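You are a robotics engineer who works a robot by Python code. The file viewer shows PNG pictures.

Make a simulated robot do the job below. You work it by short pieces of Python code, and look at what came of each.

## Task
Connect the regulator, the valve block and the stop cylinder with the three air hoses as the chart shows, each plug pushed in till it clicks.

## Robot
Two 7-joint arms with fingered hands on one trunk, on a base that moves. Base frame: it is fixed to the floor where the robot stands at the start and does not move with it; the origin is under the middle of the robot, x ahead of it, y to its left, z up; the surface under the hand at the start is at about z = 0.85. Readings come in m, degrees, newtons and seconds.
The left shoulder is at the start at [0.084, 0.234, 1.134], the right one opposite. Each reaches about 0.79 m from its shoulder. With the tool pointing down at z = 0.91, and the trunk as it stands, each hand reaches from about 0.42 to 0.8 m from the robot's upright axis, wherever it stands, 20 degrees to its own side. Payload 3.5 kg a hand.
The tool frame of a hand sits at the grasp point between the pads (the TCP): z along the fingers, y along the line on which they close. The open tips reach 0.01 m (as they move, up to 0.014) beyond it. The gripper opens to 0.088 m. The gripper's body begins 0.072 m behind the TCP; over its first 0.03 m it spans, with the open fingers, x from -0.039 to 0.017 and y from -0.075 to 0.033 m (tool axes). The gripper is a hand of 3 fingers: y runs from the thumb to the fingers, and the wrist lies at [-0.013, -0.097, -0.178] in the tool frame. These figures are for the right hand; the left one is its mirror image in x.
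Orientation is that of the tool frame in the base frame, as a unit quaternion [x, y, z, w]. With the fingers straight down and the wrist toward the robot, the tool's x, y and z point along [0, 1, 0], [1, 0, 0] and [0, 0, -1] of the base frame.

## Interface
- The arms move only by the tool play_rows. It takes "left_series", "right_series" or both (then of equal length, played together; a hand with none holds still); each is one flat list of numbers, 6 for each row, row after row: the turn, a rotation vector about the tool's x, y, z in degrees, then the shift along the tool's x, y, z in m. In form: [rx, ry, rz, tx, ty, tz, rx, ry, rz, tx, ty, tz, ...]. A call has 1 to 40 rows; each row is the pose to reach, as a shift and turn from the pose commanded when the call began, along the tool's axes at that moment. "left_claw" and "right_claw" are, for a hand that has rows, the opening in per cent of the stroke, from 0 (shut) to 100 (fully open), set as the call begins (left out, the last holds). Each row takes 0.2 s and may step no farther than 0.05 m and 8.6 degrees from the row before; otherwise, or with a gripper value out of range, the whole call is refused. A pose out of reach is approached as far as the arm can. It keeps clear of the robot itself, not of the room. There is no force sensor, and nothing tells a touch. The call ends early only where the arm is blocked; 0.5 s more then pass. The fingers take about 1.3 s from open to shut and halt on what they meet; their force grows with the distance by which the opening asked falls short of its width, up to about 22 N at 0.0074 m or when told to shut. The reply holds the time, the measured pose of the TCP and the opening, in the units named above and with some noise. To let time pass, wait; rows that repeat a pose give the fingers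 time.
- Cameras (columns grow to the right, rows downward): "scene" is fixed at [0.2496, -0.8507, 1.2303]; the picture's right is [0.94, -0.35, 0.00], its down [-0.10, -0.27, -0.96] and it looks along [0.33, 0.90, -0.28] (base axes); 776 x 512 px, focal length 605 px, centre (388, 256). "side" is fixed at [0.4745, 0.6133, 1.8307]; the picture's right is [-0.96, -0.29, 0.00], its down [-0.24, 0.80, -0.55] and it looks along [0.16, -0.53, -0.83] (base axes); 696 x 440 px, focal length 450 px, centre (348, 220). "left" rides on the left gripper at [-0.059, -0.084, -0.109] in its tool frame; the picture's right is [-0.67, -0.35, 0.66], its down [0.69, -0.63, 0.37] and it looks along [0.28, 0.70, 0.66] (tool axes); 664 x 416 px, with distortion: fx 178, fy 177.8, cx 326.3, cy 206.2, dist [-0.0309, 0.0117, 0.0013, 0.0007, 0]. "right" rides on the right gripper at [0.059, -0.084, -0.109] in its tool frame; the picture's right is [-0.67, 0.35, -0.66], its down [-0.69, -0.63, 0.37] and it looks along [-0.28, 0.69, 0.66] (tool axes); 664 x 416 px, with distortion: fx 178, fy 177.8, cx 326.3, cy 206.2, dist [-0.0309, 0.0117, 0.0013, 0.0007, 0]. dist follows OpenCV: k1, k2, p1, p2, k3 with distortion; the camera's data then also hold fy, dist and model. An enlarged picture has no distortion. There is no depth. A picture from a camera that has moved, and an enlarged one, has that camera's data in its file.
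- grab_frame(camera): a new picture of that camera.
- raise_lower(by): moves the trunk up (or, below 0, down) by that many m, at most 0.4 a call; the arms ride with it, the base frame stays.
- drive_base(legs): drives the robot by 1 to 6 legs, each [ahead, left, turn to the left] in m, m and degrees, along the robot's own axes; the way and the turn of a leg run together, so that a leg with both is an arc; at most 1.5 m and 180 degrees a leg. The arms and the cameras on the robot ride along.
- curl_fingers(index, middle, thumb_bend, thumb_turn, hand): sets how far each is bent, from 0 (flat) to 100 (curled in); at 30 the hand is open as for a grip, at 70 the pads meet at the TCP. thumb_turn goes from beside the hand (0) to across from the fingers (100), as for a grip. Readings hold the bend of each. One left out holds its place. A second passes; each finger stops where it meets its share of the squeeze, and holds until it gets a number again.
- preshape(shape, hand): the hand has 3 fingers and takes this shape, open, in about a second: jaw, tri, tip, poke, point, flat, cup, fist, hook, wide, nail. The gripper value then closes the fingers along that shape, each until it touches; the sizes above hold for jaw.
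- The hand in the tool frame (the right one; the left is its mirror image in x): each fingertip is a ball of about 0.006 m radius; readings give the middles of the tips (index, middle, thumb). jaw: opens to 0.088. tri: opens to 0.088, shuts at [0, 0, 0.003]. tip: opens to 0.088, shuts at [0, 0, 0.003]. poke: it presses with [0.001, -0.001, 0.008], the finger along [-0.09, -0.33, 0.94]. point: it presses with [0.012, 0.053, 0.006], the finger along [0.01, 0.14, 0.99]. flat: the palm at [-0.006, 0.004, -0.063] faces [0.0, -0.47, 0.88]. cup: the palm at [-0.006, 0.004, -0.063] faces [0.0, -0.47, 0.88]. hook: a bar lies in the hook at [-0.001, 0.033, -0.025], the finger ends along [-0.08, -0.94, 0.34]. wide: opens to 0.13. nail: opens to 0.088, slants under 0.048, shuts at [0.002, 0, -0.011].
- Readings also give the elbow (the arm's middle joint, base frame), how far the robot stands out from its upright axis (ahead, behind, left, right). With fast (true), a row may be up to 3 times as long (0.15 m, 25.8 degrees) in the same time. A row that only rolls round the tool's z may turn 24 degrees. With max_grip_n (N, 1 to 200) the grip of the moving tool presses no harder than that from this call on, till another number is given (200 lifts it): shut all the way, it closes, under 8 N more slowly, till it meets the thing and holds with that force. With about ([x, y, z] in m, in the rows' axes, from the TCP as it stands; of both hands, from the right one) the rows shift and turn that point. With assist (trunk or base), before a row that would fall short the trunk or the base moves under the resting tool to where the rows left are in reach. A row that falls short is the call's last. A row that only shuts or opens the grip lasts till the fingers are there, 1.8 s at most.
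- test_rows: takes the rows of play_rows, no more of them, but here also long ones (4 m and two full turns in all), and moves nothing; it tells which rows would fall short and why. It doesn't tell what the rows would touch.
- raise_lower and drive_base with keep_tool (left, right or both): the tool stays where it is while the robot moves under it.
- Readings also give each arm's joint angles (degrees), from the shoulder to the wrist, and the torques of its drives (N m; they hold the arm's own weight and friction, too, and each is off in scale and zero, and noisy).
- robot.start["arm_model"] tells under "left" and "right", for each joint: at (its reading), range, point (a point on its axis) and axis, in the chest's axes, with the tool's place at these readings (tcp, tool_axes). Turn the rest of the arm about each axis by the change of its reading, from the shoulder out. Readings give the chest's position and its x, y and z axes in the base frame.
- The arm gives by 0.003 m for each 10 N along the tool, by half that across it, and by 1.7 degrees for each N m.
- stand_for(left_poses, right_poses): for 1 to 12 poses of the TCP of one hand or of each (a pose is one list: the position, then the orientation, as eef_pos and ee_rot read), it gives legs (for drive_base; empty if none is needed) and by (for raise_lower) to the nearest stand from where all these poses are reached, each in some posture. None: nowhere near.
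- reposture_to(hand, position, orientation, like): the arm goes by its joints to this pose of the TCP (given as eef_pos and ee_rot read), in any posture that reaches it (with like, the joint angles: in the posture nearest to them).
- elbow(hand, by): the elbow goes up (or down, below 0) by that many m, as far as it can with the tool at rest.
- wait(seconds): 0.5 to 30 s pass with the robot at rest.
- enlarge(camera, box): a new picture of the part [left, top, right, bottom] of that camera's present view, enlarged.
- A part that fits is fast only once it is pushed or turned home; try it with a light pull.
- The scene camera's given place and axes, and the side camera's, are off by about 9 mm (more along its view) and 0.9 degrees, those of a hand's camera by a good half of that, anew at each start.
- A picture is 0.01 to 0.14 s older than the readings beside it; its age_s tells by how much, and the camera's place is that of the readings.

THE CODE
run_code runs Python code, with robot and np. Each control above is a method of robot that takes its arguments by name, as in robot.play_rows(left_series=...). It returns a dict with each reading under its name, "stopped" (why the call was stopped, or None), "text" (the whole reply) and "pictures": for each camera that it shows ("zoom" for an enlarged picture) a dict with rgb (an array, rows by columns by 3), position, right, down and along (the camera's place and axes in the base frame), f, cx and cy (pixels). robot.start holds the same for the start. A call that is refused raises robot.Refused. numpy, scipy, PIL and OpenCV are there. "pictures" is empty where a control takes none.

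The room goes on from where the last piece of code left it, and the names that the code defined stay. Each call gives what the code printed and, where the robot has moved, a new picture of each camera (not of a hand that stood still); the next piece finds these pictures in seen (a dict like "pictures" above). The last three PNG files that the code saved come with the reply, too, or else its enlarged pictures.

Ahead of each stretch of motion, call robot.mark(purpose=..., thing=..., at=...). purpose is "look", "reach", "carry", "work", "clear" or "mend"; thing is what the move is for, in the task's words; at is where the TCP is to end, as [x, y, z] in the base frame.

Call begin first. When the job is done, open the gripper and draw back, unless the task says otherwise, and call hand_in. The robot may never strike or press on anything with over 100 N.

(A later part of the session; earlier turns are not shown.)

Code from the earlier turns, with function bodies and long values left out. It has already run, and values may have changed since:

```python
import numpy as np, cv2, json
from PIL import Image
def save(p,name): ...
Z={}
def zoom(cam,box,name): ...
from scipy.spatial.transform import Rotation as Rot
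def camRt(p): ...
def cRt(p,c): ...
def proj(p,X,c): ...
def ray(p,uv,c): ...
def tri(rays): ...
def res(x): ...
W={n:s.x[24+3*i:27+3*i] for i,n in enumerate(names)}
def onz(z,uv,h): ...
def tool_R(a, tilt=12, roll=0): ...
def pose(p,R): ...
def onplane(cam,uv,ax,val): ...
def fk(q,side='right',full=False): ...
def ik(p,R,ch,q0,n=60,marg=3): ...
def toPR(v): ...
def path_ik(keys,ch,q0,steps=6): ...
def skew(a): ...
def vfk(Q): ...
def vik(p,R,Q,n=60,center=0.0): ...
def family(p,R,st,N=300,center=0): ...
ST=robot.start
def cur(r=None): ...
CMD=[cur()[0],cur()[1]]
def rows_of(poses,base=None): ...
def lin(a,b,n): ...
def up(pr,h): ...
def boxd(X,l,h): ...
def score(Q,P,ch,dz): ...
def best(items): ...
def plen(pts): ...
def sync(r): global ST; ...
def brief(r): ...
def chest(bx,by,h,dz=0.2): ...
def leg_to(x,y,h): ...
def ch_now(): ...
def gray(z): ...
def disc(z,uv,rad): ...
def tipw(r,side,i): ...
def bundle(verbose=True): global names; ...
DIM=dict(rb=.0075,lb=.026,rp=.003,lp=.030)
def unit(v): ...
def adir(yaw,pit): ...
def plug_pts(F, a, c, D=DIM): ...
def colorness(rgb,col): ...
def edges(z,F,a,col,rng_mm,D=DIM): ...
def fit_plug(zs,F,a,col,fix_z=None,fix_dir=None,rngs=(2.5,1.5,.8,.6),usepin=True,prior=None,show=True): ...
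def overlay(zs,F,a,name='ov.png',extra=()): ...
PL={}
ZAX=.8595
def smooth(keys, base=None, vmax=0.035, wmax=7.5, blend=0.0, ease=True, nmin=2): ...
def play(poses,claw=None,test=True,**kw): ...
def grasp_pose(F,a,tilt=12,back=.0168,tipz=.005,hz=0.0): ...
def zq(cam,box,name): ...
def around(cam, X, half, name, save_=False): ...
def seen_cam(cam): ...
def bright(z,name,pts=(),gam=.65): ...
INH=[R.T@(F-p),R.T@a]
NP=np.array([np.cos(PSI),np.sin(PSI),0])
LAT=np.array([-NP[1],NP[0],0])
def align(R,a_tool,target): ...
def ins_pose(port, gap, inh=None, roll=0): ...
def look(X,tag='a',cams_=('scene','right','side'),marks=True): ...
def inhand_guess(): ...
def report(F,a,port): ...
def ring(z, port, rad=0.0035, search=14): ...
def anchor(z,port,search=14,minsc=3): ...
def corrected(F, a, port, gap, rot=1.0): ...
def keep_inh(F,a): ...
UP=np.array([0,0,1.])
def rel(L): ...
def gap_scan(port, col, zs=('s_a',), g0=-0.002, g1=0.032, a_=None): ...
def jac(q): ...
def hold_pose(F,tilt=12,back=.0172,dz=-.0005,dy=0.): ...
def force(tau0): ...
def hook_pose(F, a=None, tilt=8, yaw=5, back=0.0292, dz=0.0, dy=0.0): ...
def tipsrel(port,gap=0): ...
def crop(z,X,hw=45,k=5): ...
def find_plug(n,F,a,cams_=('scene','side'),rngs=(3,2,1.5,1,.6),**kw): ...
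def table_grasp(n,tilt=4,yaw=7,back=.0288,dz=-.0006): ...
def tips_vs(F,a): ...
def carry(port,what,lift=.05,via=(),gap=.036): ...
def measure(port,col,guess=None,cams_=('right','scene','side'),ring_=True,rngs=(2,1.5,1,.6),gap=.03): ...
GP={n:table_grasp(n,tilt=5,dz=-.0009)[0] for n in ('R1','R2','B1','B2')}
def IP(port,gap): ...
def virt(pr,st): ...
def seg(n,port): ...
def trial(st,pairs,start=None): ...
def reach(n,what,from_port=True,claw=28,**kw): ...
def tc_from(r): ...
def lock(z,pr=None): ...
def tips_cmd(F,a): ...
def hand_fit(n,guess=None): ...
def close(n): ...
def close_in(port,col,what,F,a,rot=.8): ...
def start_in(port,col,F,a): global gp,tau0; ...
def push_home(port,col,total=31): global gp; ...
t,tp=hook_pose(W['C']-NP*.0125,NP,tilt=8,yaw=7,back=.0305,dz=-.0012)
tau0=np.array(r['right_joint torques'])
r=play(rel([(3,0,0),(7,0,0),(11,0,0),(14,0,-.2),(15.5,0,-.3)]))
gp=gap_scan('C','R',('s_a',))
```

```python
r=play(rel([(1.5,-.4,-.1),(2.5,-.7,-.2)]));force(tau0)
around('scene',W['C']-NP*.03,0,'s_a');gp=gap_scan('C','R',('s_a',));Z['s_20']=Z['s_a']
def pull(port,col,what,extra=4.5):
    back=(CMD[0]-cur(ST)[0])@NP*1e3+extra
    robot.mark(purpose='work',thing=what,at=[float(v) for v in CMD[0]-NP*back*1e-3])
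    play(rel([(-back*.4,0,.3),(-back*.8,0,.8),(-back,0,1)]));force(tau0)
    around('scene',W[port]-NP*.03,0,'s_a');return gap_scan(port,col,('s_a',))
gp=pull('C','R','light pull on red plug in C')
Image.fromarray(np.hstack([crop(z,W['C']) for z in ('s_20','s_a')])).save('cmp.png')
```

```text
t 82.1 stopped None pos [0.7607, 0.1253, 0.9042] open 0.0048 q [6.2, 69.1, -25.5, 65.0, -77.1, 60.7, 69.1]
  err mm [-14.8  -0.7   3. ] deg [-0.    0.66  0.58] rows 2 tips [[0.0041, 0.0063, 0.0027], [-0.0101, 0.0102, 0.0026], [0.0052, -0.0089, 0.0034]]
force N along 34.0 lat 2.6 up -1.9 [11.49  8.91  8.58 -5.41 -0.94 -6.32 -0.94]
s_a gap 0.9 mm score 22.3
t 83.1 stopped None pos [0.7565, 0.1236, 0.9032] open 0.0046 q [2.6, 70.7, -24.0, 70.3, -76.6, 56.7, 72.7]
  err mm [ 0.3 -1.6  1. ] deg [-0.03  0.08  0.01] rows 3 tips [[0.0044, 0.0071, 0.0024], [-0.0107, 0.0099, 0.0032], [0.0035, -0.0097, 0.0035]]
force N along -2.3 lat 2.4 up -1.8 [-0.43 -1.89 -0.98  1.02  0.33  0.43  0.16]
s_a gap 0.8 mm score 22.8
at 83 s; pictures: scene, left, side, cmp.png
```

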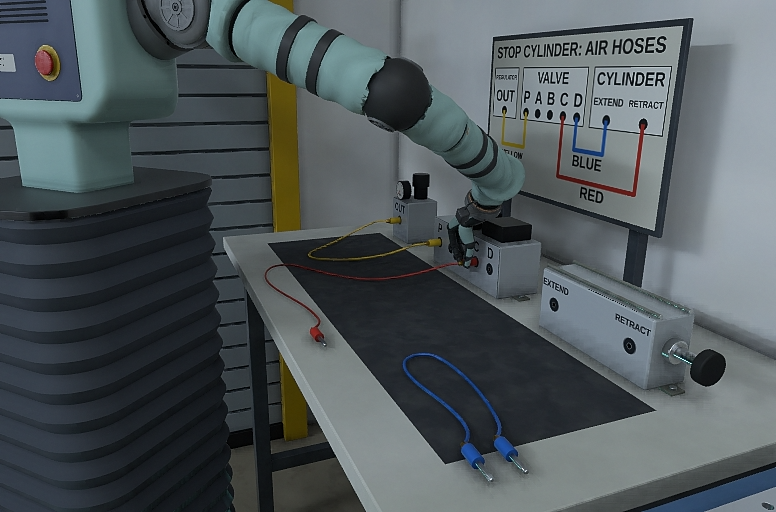

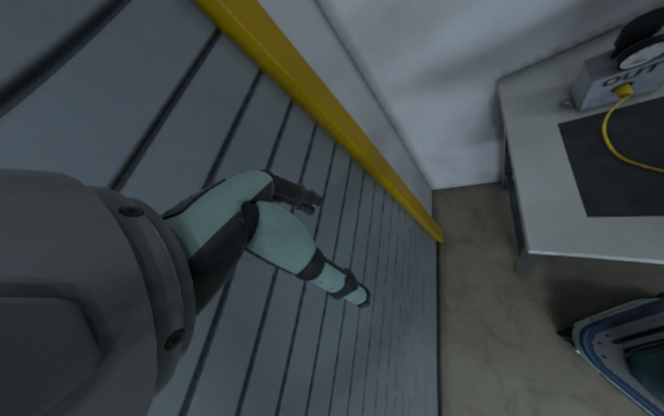

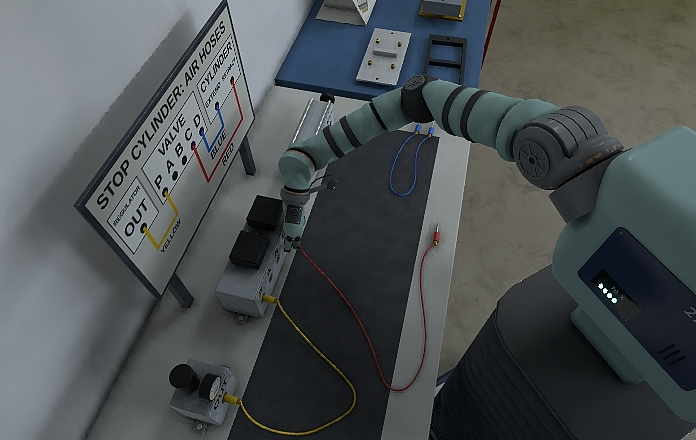

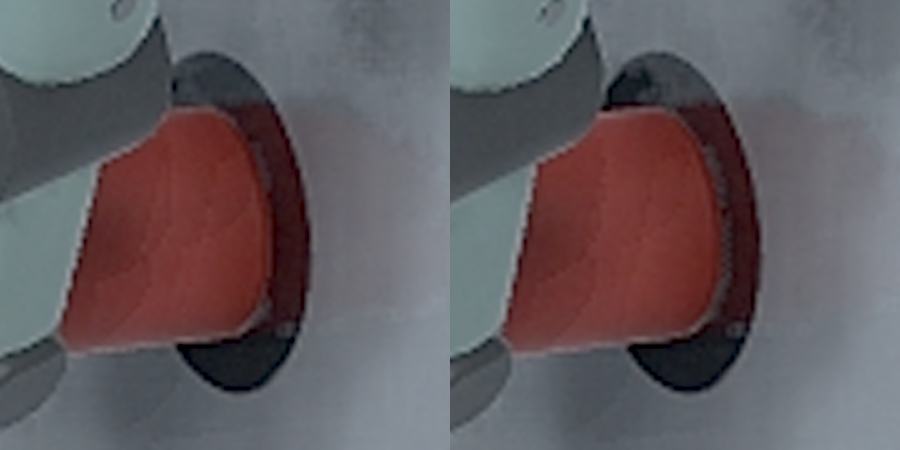

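```python
def let_go(what):
    k1=(CMD[0]-NP*.008+UP*.033,CMD[1])
    robot.mark(purpose='clear',thing=what,at=[float(v) for v in CMD[0]-NP*.06+UP*.05]);play([tuple(CMD)],claw=28)
let_go('red plug in C')
k1=(CMD[0]-NP*.008+UP*.033,CMD[1]);k2=(CMD[0]-NP*.085+UP*.055-LAT*.02,Rot.from_euler('z',-15,degrees=True).as_matrix()@CMD[1])
r=play(smooth([k1,k2],blend=.016))
around('scene',W['C']-NP*.03,0,'s_a');gap_scan('C','R',('s_a',))
F,a=find_plug('R1',*PL['R1'],fix_z=ZAX);GP['R1']=table_grasp('R1',tilt=5,dz=-.0009)[0]
for st in [(.15,-.03,35),(.15,-.05,35),(.15,-.05,30),(.15,-.08,30),(.15,-.08,35),(.14,-.08,40),(.15,-.03,30)]:
    print(st,'blue',trial(st,[('B2','EXT'),('B1','D')],start=tuple(CMD))[:90],'|',trial(st,[('B1','D'),('R1','RET')],start=tuple(CMD))[:120])
    o=best([(*k,(*st,.2)) for k in (GP['B1'],GP['B2'],GP['R1'],IP('D',-.012),IP('EXT',-.012),IP('RET',-.012))]);print('   elbow flex',[int(v[1][3]) for v in o],[int(v[0]) for v in o])
```

```text
t 84.2 stopped None pos [0.755, 0.1246, 0.902] open 0.0256 q [2.5, 70.7, -24.0, 70.5, -76.6, 56.5, 72.9]
  err mm [-1.2 -0.6 -0.2] deg [-0.03  0.19 -0.11] rows 1 tips [[0.0051, 0.0183, 0.0029], [-0.0085, 0.0184, 0.0029], [-0.0005, -0.0205, 0.0015]]
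t 86.0 stopped None pos [0.6732, 0.1019, 0.9555] open 0.0256 q [-31.7, 87.3, -7.4, 104.6, -72.7, 25.5, 110.7]
  err mm [ 1.1  0.3 -1.7] deg [-0.01  0.21  0.06] rows 6 tips [[0.0051, 0.0183, 0.0029], [-0.0086, 0.018, 0.0031], [-0.0003, -0.019, 0.0022]]
s_a gap 0.5 mm score 25.0
F [ 0.4386 -0.0251  0.8595] yaw -85.17 pitch -0.00 n {'s_p': 65, 'd_p': 70} med 0.10 mm
(0.15, -0.03, 35) blue every row is in reach | every row is in reach
   elbow flex [119, 115, 118, 42, 56, 39] [26, 31, 6, 40, 49, 37]
(0.15, -0.05, 35) blue every row is in reach | every row is in reach
   elbow flex [121, 117, 115, 36, 56, 43] [30, 34, 5, 32, 51, 42]
(0.15, -0.05, 30) blue every row is in reach | every row is in reach
   elbow flex [120, 116, 113, 13, 48, 35] [34, 41, 8, -99, 50, 30]
(0.15, -0.08, 30) blue right hand would fall short: row 20 (row 20: the arm is stretched; short by 0.015 m and 0. | right hand would fall short: row 10 (row 10: joint 3 at its end (1 is at the shoulder); short by 0.015 m and 0.0 degrees
   elbow flex [122, 117, 108, 22, 47, 39] [32, 39, 11, -99, 48, 37]
(0.15, -0.08, 35) blue every row is in reach | every row is in reach
   elbow flex [123, 119, 110, 23, 55, 47] [30, 36, 8, 12, 53, 49]
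(0.14, -0.08, 40) blue every row is in reach | every row is in reach
   elbow flex [123, 119, 113, 35, 58, 48] [27, 30, 9, 30, 51, 50]
(0.15, -0.03, 30) blue every row is in reach | every row is in reach
   elbow flex [118, 114, 116, 24, 49, 30] [37, 39, 8, 14, 51, 23]
at 86 s; pictures: scene, right, side, ov.png
```

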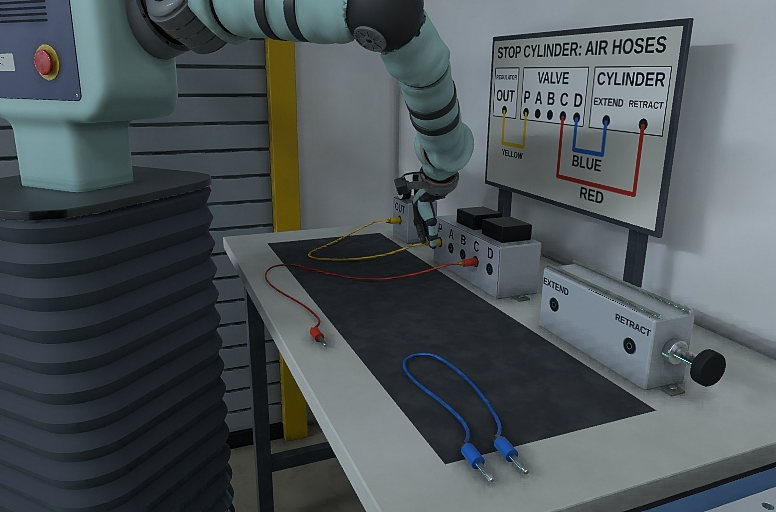

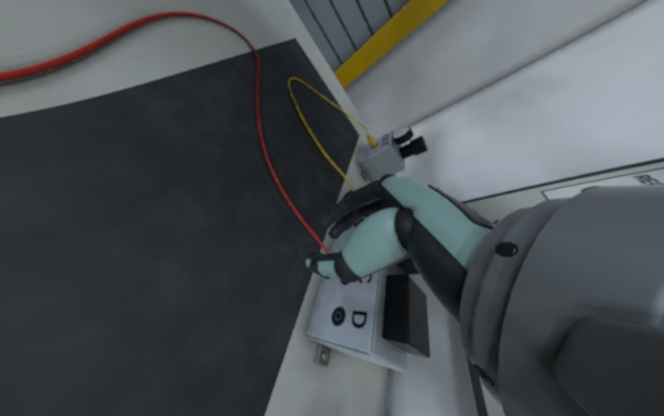

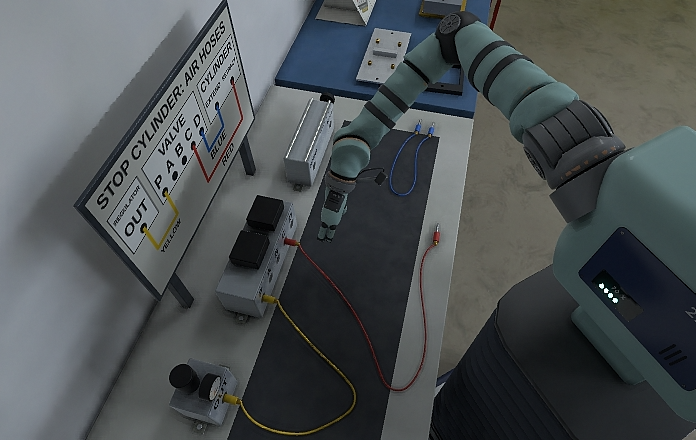

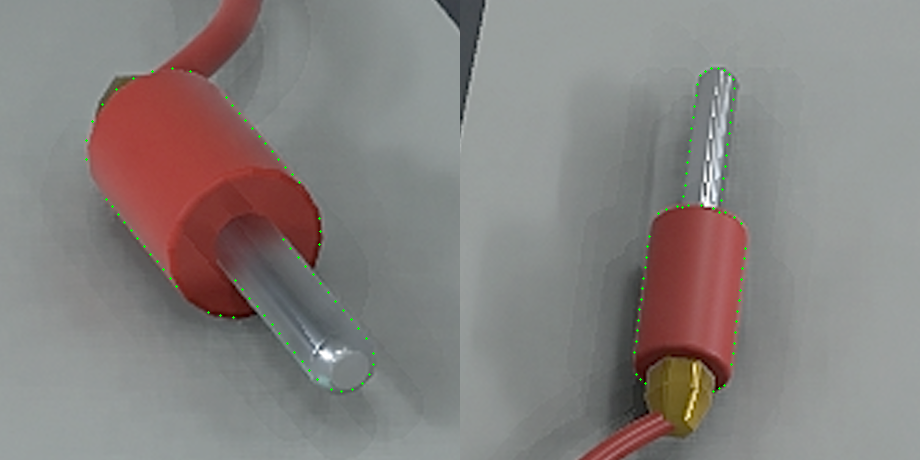

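```python
r=reach('R1','second red hose plug',from_port=False,tilt=7,back=.0294,dz=-.0007)
F2,a2=hand_fit('R1')
```

```text
t 89.4 stopped None pos [0.4356, -0.0016, 0.8611] open 0.0257 q [-39.1, 74.0, -51.8, 129.0, -13.7, -80.8, 143.5]
  err mm [-1.3 -0.1  0.1] deg [ 0.04 -0.12  0.21] rows 15 tips [[0.0051, 0.0183, 0.0029], [-0.0086, 0.018, 0.0031], [-0.0003, -0.019, 0.0022]]
tips rel F [array([-30.6,  16.6,  -2.1]), array([-17.1,  18. ,  -0.7]), array([-20.7, -19.8,  -0.3])]
F [ 0.4398 -0.0234  0.8595] yaw -77.99 pitch 0.00 n {'r_a': 23} med 0.08 mm
shift mm [ 1.2  1.7 -0. ]
tips rel F (hand camera) [array([-26.7,  20. ,  -2.3]), array([-13. ,  19.7,  -0.8]), array([-21.5, -17.3,  -0.4])]
at 89 s; pictures: scene, right, side, s_a.png, r_a.png, ov.png
```

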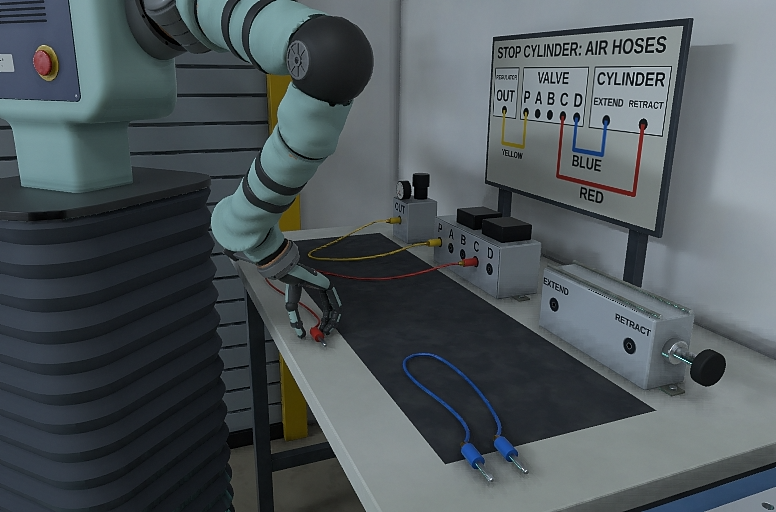

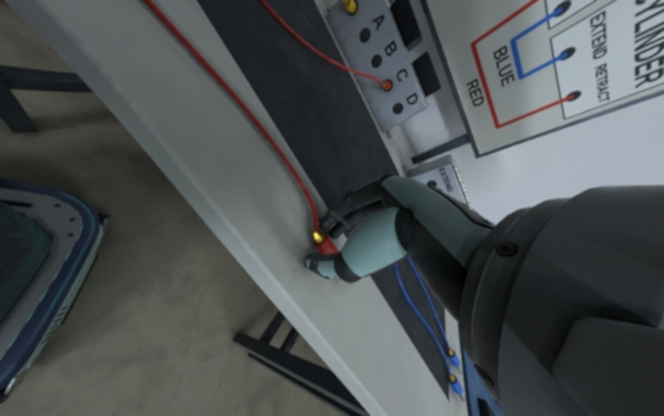

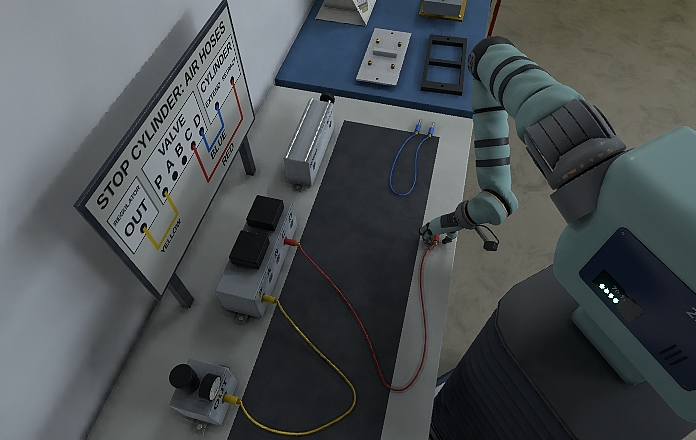

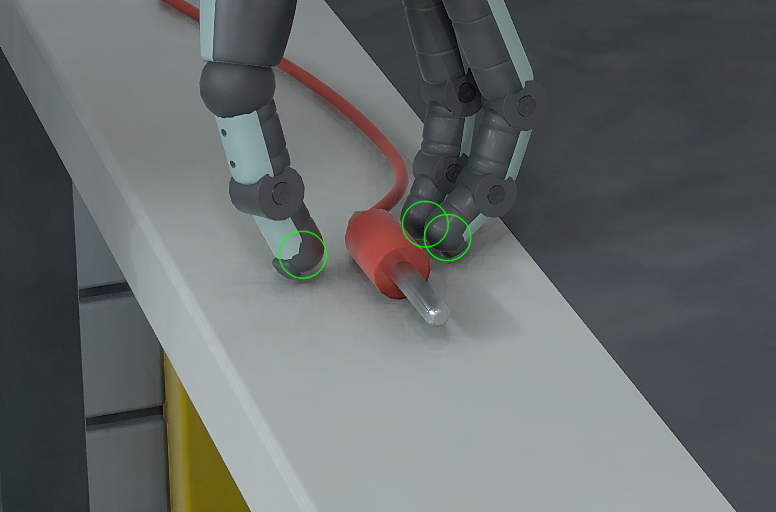

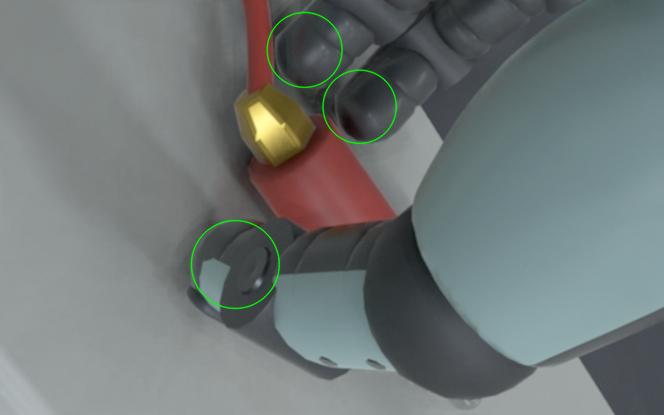

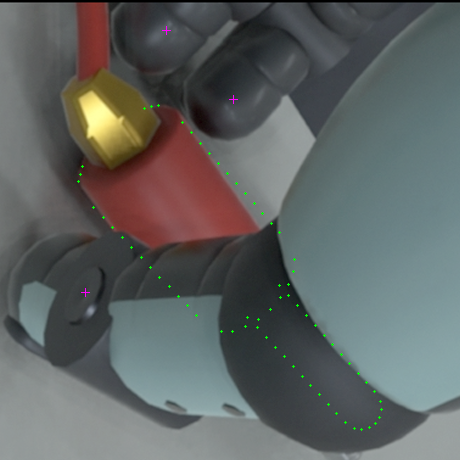

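```python
close('R1')
INH[0]=np.array([-.0228,-.0038,.0055]);INH[1]=unit([-.985,-.125,.105])
st2=(.15,-.04,35)
pre=ins_pose('RET',.10);vp=virt(up(pre,.01),st2);print(pre[0],vp[0])
keys=[up(tuple(CMD),.05)]+lin(up(tuple(CMD),.05),vp,4)+[virt(ins_pose('RET',g_),st2) for g_ in (.06,.03,-.018)]
print(robot.test_rows(right_series=rows_of(keys))['text'])
```

```text
t 91.5 stopped None pos [0.4366, -0.0014, 0.8614] open 0.0096 q [-39.0, 74.1, -51.7, 129.0, -13.5, -80.5, 143.4]
  err mm [-0.3  0.1  0.4] deg [0.02 0.04 0.2 ] rows 1 tips [[0.0047, 0.0079, 0.0038], [-0.0091, 0.0101, 0.003], [0.0009, -0.0123, 0.0012]]
F [ 0.4377 -0.024   0.8587] yaw -85.60 pitch 0.18 n {'r_a': 19, 's_a': 65} med 0.08 mm
tips rel F (hand camera) [array([-27.7,   8.2,  -2.2]), array([-14.5,  12.2,   0.2]), array([-21.7, -11.4,   1.2])]
[array([-0.0217, -0.0038,  0.005 ]), array([-0.9846, -0.1285,  0.1187])]
[ 0.6733 -0.2758  0.9048] [0.6842 0.1048 0.9148]
every row is in reach
right fingertips at the last pose, as now bent (base frame): [[0.792, 0.137, 0.901], [0.805, 0.143, 0.903], [0.803, 0.119, 0.902]]
at 92 s; pictures: scene, right, side, ov.png
```

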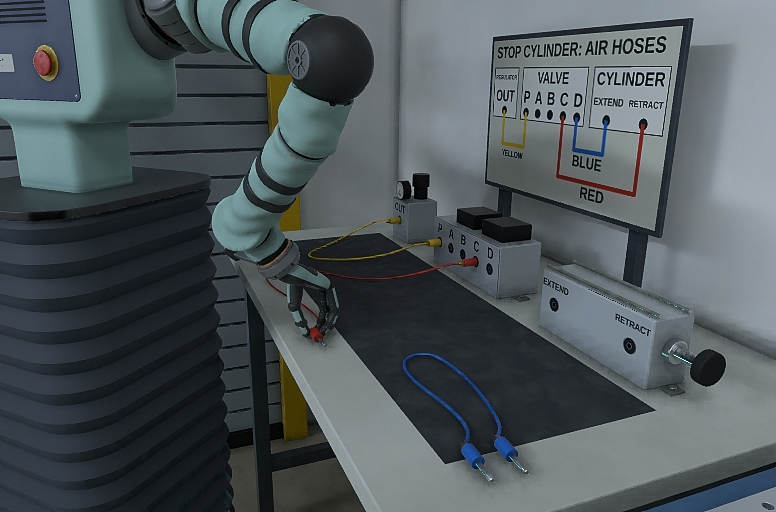

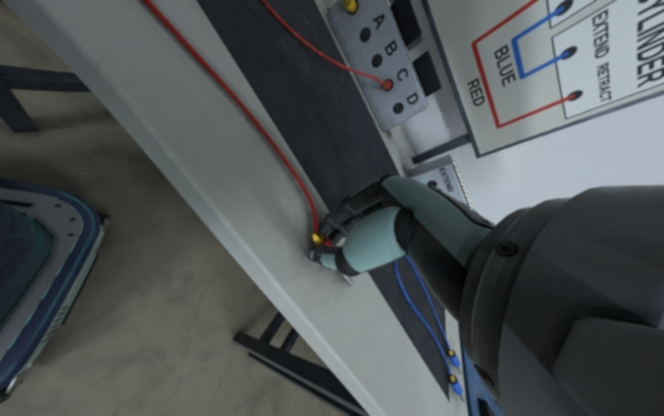

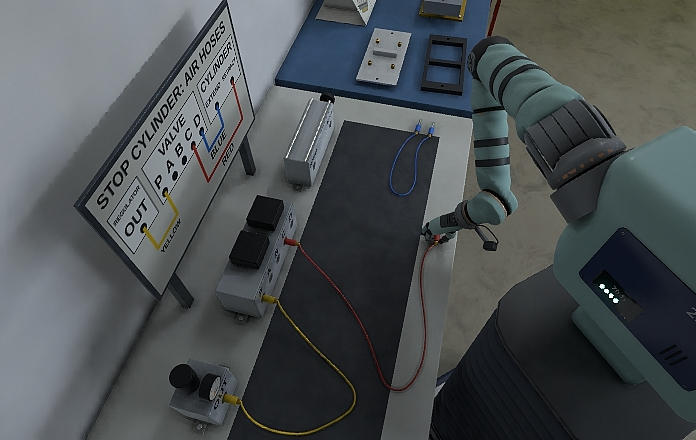

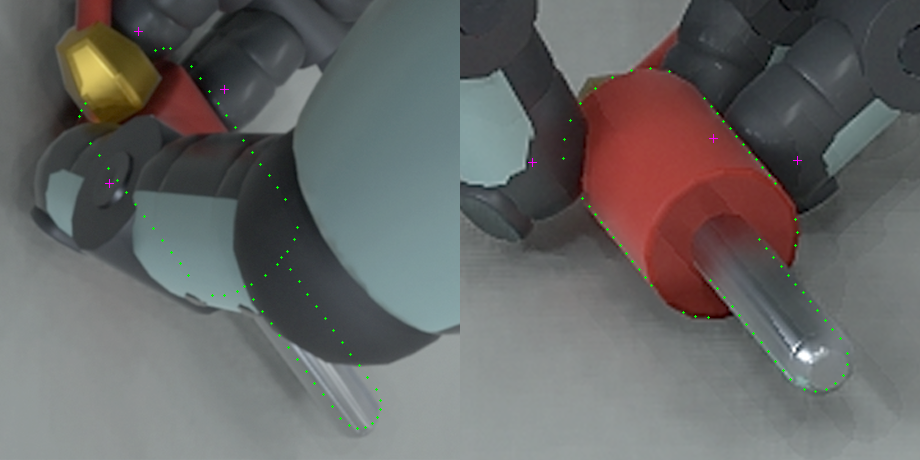

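```python
pre=ins_pose('RET',.115);vp=virt(up(pre,.012),st2)
robot.mark(purpose='carry',thing='red hose plug to cylinder port RETRACT',at=[float(v) for v in ins_pose('RET',.035)[0]])
r=play(smooth([up(tuple(CMD),.045),vp],blend=.022))
Fg,ag=CMD[0]+CMD[1]@INH[0],CMD[1]@INH[1]
for c,k in (('scene','s_a'),('right','r_a'),('side','d_a')): around(c,Fg,0,k)
lock('r_a');F,a=fit_plug(['s_a','d_a'],Fg,ag,'R',rngs=(4,3,2,1.5,1,.6),show=False);overlay(['r_a','s_a','d_a'],F,a);tips_cmd(F,a)
print(CMD[1].T@(F-CMD[0]),CMD[1].T@a)
```

```text
t 95.7 stopped None pos [0.6713, 0.1002, 0.916] open 0.0103 q [-16.7, 75.7, -13.2, 88.7, -74.8, 56.8, 68.6]
  err mm [ 1.8 -1.4 -0.8] deg [-0.07  0.24 -0.  ] rows 16 tips [[0.0047, 0.0079, 0.0038], [-0.0091, 0.0101, 0.003], [-0.0002, -0.0108, 0.0012]]
F [0.6931 0.108  0.9131] yaw 13.50 pitch 0.22 n {'s_a': 44, 'd_a': 51} med 0.11 mm
tips rel F (hand camera) [array([-29.5,   6.7,  -0.5]), array([-16.2,  10.3,   1.8]), array([-23. , -11.5,   2.5])]
[-0.0238 -0.0018  0.0063] [-0.9893 -0.1048  0.1018]
at 96 s; pictures: scene, right, side, ov.png
```

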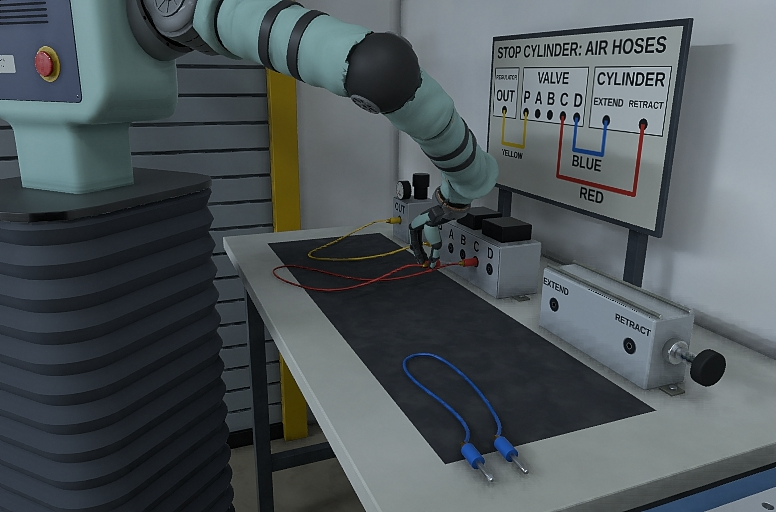

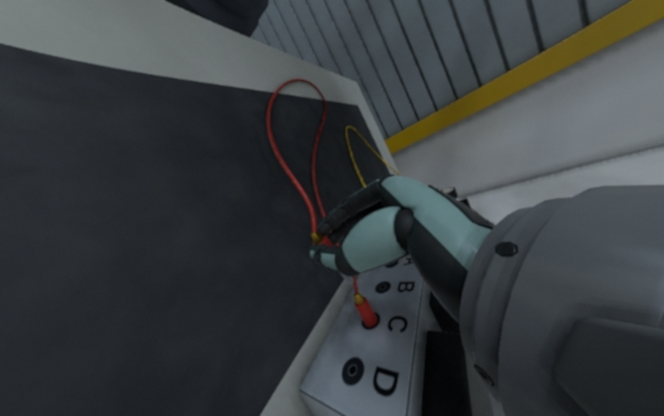

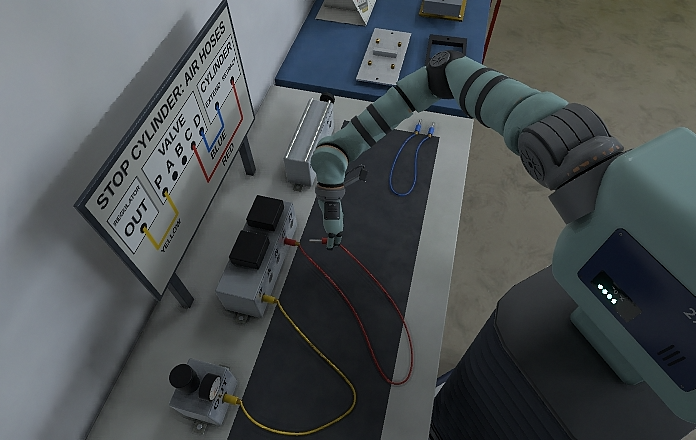

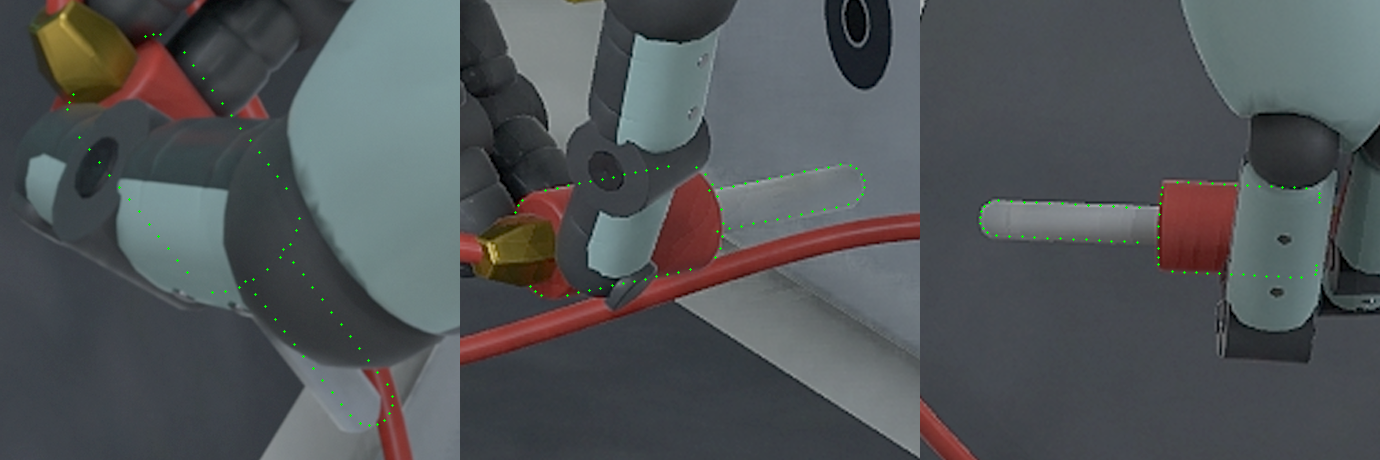

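```python
INH[:]=[CMD[1].T@(F-CMD[0]),CMD[1].T@a]
b0=np.array(ST['robot x, y, heading']);L=leg_to(*st2);print(L)
r=robot.drive_base(legs=[L]);sync(r);brief(r);b1=np.array(ST['robot x, y, heading']);print(b1)
Rz=Rot.from_euler('z',b1[2]-b0[2],degrees=True).as_matrix()
CMD[:]=[np.array([b1[0],b1[1],0])+Rz@(CMD[0]-[b0[0],b0[1],0]),Rz@CMD[1]]
p,R=cur(r);print('err',(p-CMD[0])*1e3,np.degrees(Rot.from_matrix(R@CMD[1].T).as_rotvec()),r['right_fingertips'])
Fg,ag=CMD[0]+CMD[1]@INH[0],CMD[1]@INH[1]
for c,k in (('scene','s_a'),('right','r_a'),('side','d_a')): around(c,Fg,0,k)
lock('r_a');F,a=fit_plug(['s_a','d_a'],Fg,ag,'R',rngs=(4,3,2,1.5,1,.6),show=False);overlay(['r_a','s_a','d_a'],F,a);tips_cmd(F,a)
print(CMD[1].T@(F-CMD[0]),CMD[1].T@a)
```

```text
[-0.16777230246900865, -0.23444626226921933, -9.899999999999999]
t 98.3 stopped None pos [0.6598, -0.278, 0.916] open 0.0103 q [-16.7, 75.6, -13.2, 88.8, -74.9, 56.6, 68.9]
[ 0.1517 -0.0401 35.2   ]
err [-1.0406 -3.2584 -0.8115] [-0.0913  0.109  -0.148 ] [[0.0047, 0.0079, 0.0038], [-0.0091, 0.0101, 0.003], [-0.0002, -0.0108, 0.0012]]
F [ 0.6844 -0.2724  0.913 ] yaw 4.11 pitch -0.01 n {'s_a': 43, 'd_a': 51} med 0.11 mm
tips rel F (hand camera) [array([-28.7,   6.8,  -0.5]), array([-15.3,  10.4,   1.8]), array([-22.3, -11.3,   2.5])]
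[-0.0231 -0.0017  0.0063] [-0.9894 -0.0993  0.1058]
at 98 s; pictures: scene, right, left, side, ov.png
```

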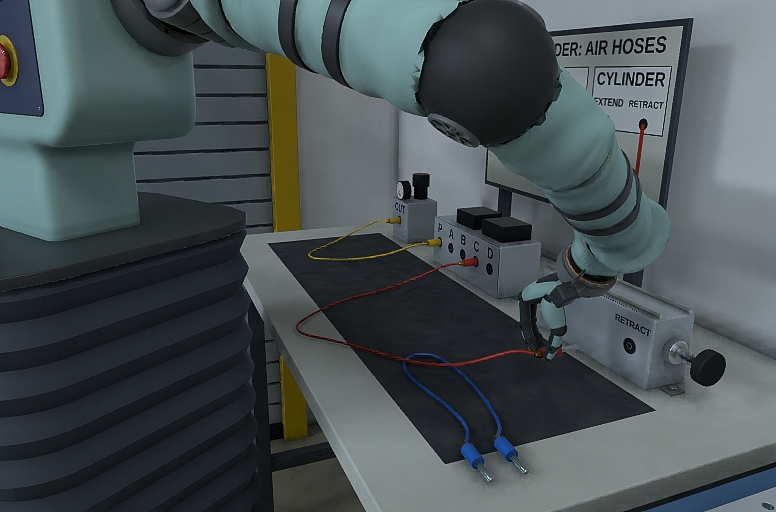

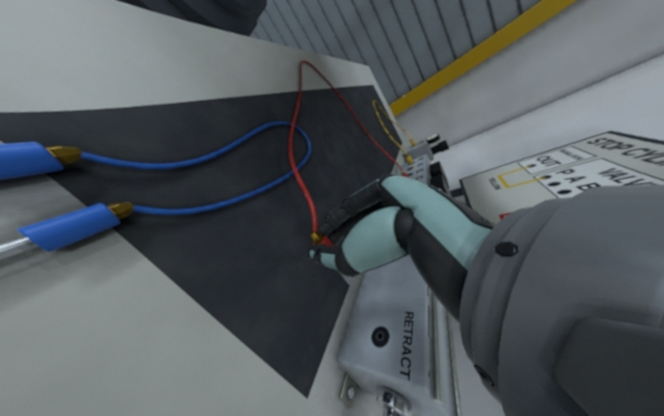

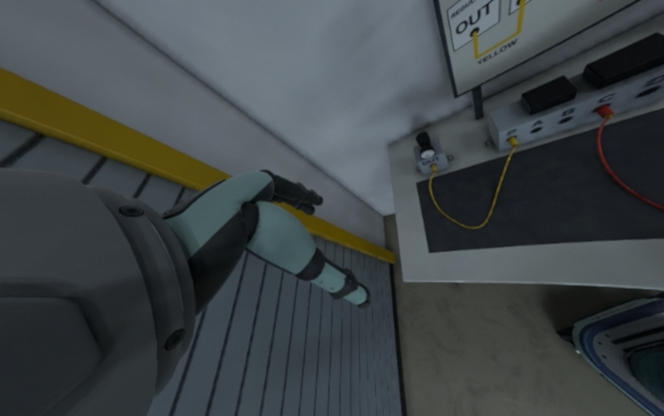

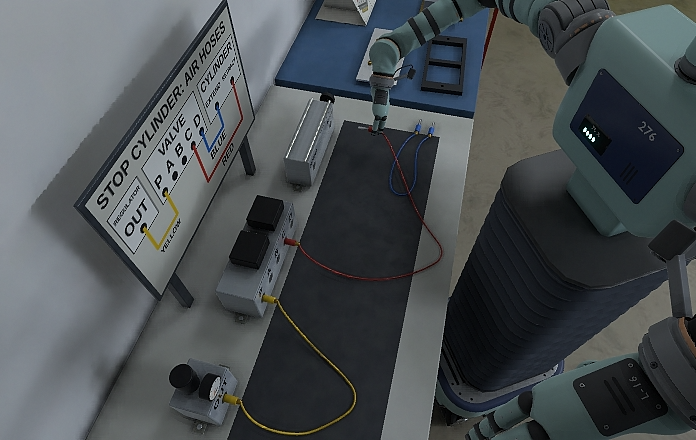

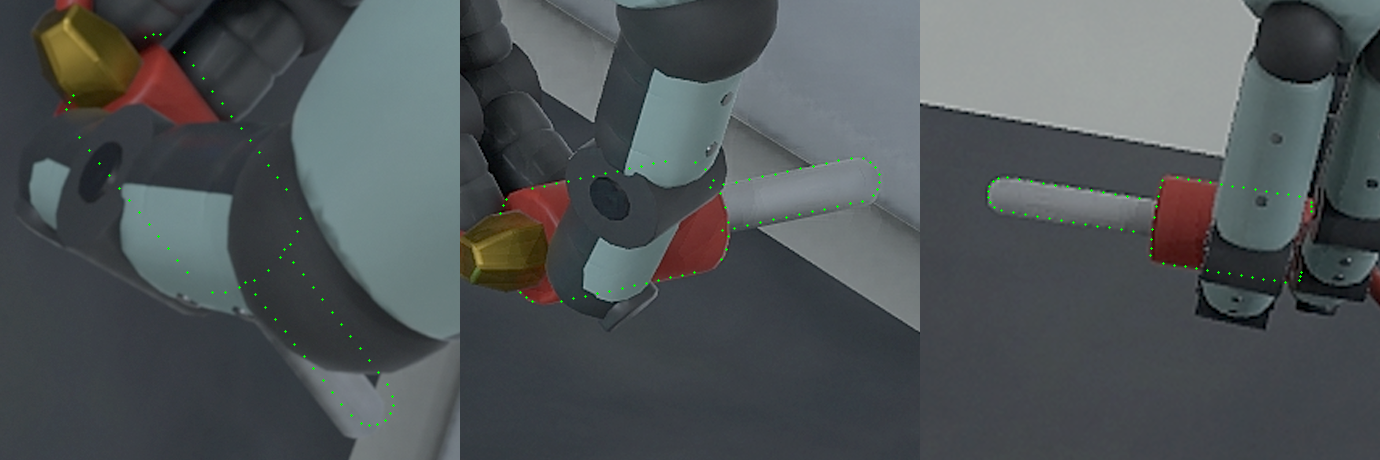

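```python
t=corrected(F,a,'RET',.034)
r=play(smooth([(t[0]-NP*.02,t[1]),t],vmax=.02,blend=.012))
F,a=measure('RET','R',guess=(W['RET']-NP*.034,NP),rngs=(3,2.5,2,1.5,1,.6))
```

```text
t 100.5 stopped None pos [0.7375, -0.2765, 0.9053] open 0.0099 q [3.1, 70.1, -22.3, 66.8, -78.0, 68.2, 60.4]
  err mm [-1.7 -2.  -0.2] deg [ 0.01  0.14 -0.41] rows 6 tips [[0.0045, 0.0079, 0.0026], [-0.0099, 0.0094, 0.0026], [0.0002, -0.0115, 0.0021]]
r_a ring score 11.6 shift 7.0 21.6
s_a ring score 12.7 shift 0.8 0.2
d_a ring score 7.4 shift 0.4 1.0
F [ 0.7622 -0.2731  0.902 ] yaw 1.62 pitch -0.06 n {'r_a': 30, 's_a': 47, 'd_a': 47} med 0.12 mm
tip rel port mm: along -4.58 lat -0.63 up 0.19 | front gap 34.58 | yaw err -0.80 pitch -0.06 | in hand [-24.5   0.1   5.9] [-0.989 -0.106  0.104]
at 101 s; pictures: scene, right, side, ov.png
```

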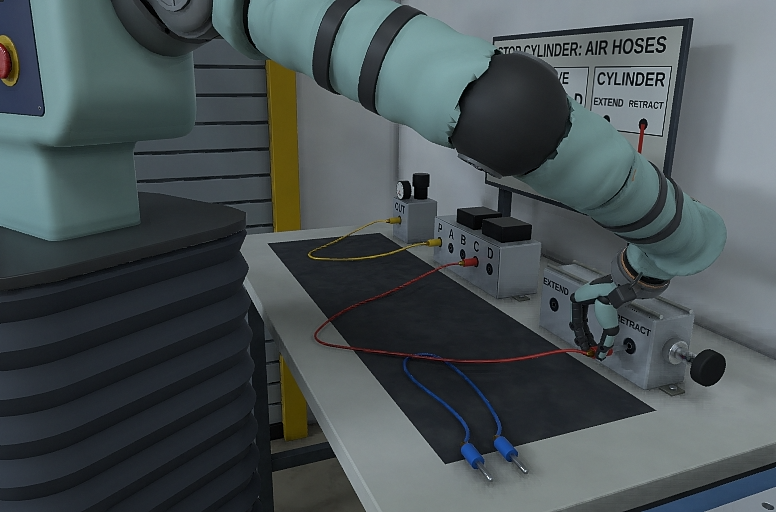

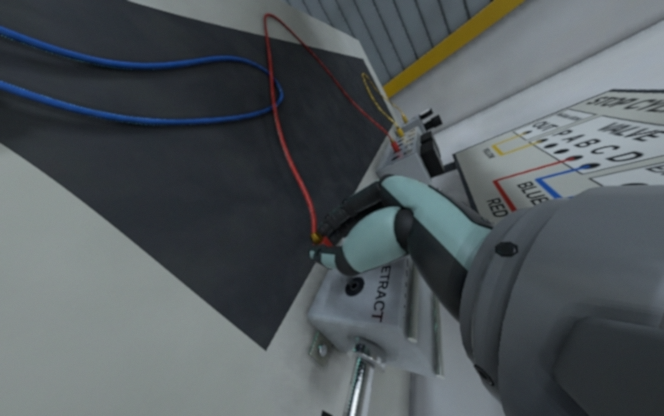

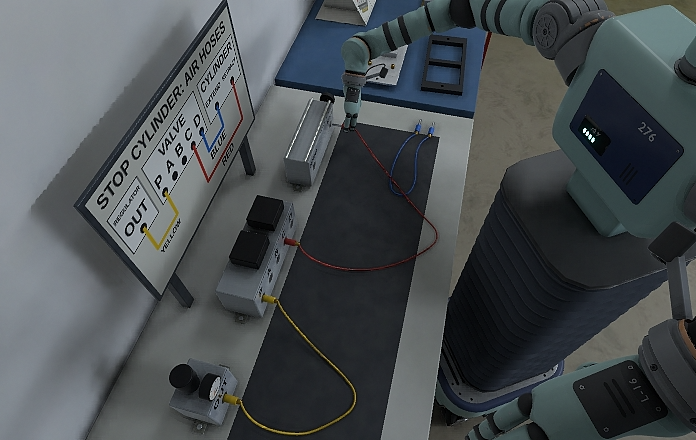

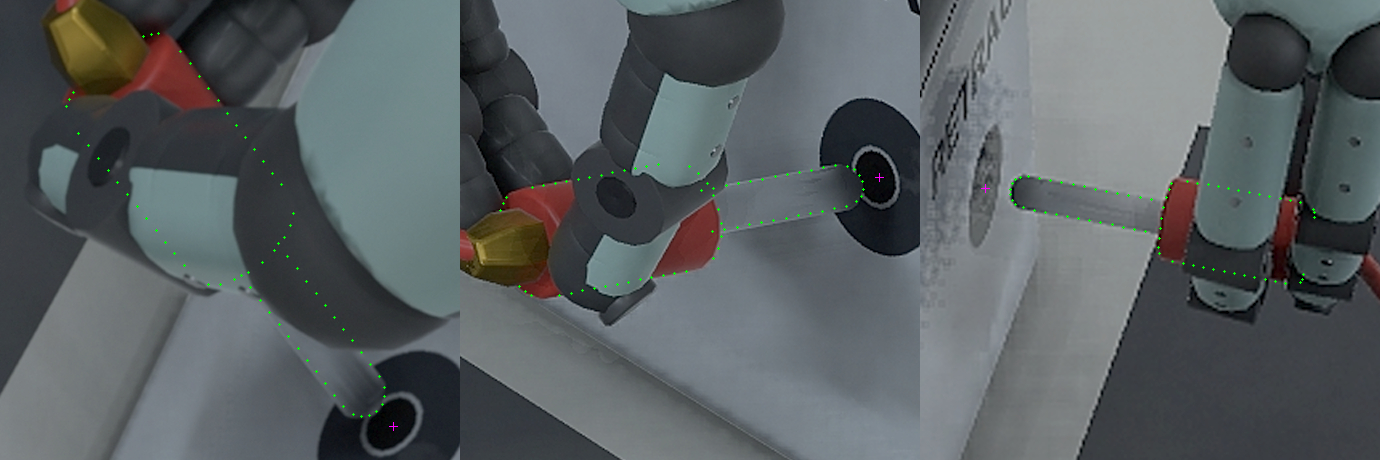

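```python
robot.mark(purpose='work',thing='push red plug into RETRACT till it clicks',at=[float(v) for v in CMD[0]+NP*.034])
def start_in(port,col,F,a,to=14.):
    global tau0,gp
    tau0=np.array(ST['right_joint torques'])
    T=F+a*(DIM['lp']-.002)-W[port];G_=F-a*.02-W[port]
    y0,z0,y1,z1=-T@LAT*1e3,-T[2]*1e3,-G_@LAT*1e3,-G_[2]*1e3;g0=(W[port]-F)@NP*1e3
    y1=y0+np.clip(y1-y0,-1,1);z1=z0+np.clip(z1-z0,-1,1)
    L=[(g0-31,y0,z0),(g0-27,y0,z0),(g0-21,(2*y0+y1)/3,(2*z0+z1)/3),(g0-to,y1,z1-.3)]
    play(rel(L));force(tau0)
    look(W[port]-NP*.03,cams_=('scene','right'));gp=gap_scan(port,col,('s_a',));tipsrel(port,gp);tips_cmd(W[port]-NP*gp,NP)
start_in('RET','R',F,a)
```

```text
t 101.6 stopped None pos [0.7569, -0.2756, 0.9044] open 0.0099 q [9.0, 68.2, -25.0, 59.4, -79.3, 72.1, 56.8]
  err mm [-2.9 -1.9 -0.6] deg [-0.    0.36 -0.4 ] rows 4 tips [[0.0045, 0.0079, 0.0026], [-0.0099, 0.0094, 0.0026], [0.0002, -0.0115, 0.0021]]
force N along 3.4 lat -0.3 up -0.9 [ 2.45  0.75  0.11 -0.61 -0.15 -0.63 -0.06]
s_a gap 18.3 mm score 15.6
tips rel F [array([-26.6,   5. ,  -0.3]), array([-12.5,   7.8,   1.1]), array([-20.6, -13.9,   0.5])]
tips rel F (hand camera) [array([-23.7,   6.8,   0.2]), array([-9.6,  9.7,  1.8]), array([-17.6, -12.1,   1. ])]
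at 102 s; pictures: scene, right, side, s_a.png, r_a.png
```

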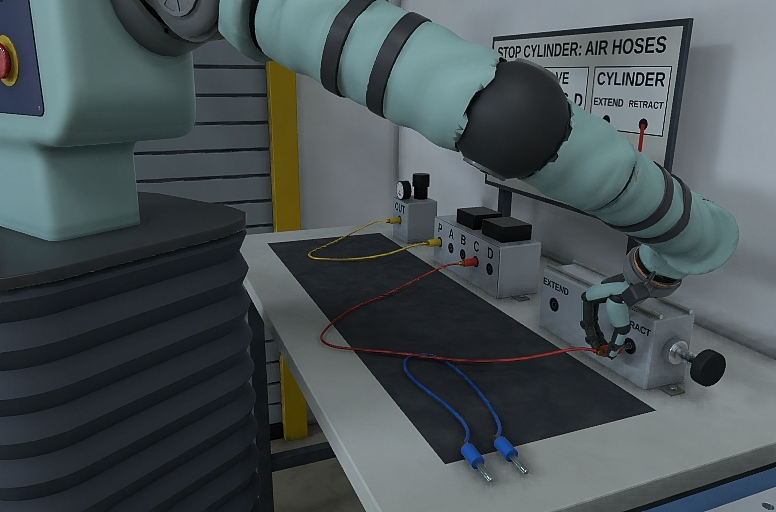

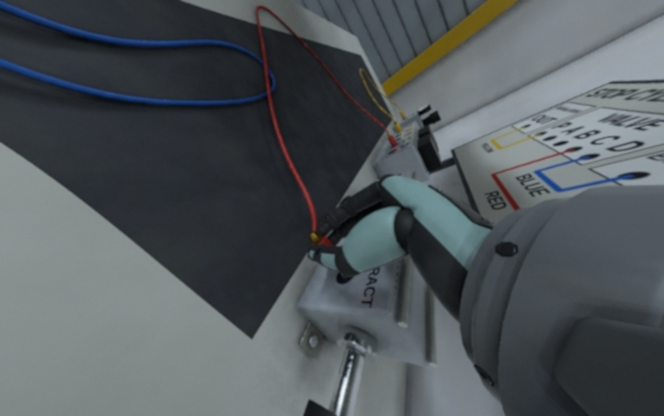

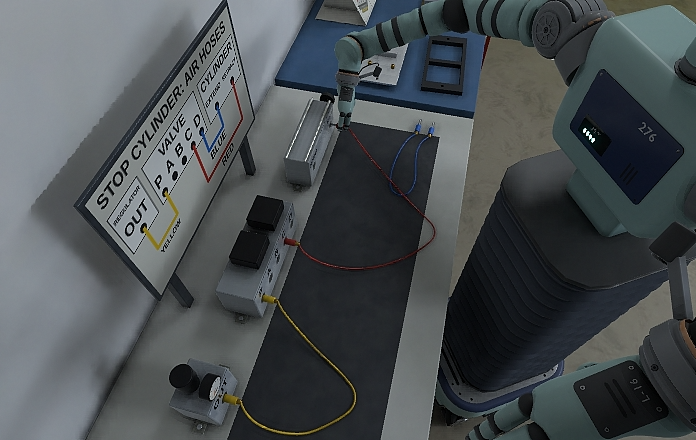

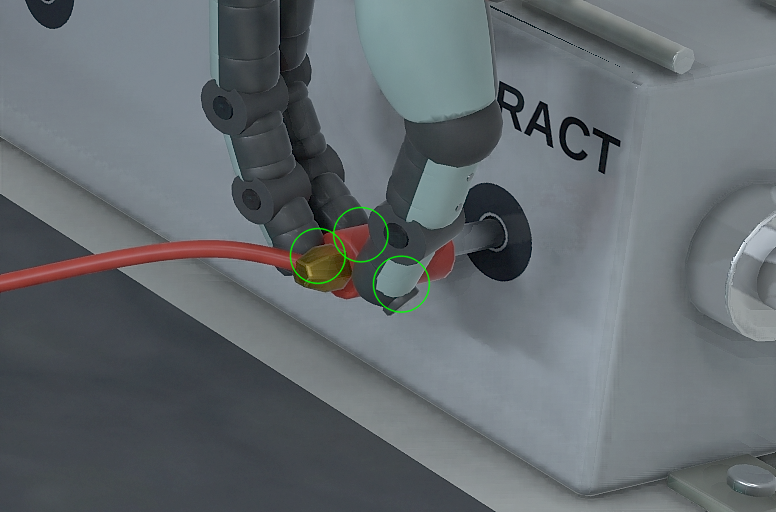

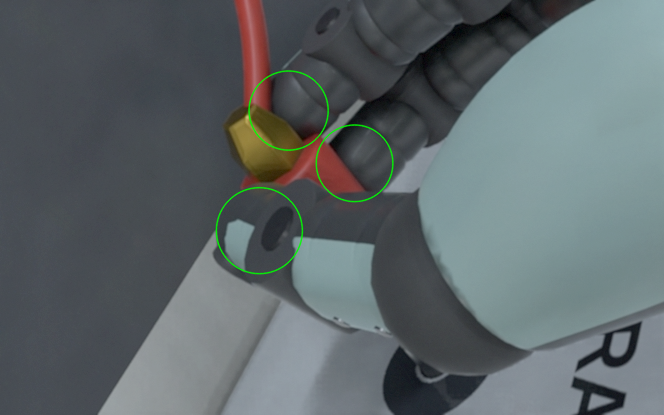

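```python
around('side',W['RET']-NP*.03,0,'d_a')
F,a=fit_plug(['s_a','d_a'],W['RET']-NP*.0175,NP,'R',rngs=(2.5,2,1.5,1,.6),show=False);overlay(['s_a','d_a'],F,a,extra=[W['RET']]);report(F,a,'RET')
```

```text
F [ 0.7783 -0.2723  0.9013] yaw 2.77 pitch -0.00 n {'s_a': 34, 'd_a': 38} med 0.12 mm
tip rel port mm: along 11.51 lat 0.10 up -0.46 | front gap 18.49 | yaw err 0.34 pitch -0.00 | in hand [-21.2   0.4   5.3] [-0.991 -0.086  0.1  ]
at 102 s; pictures: ov.png
```

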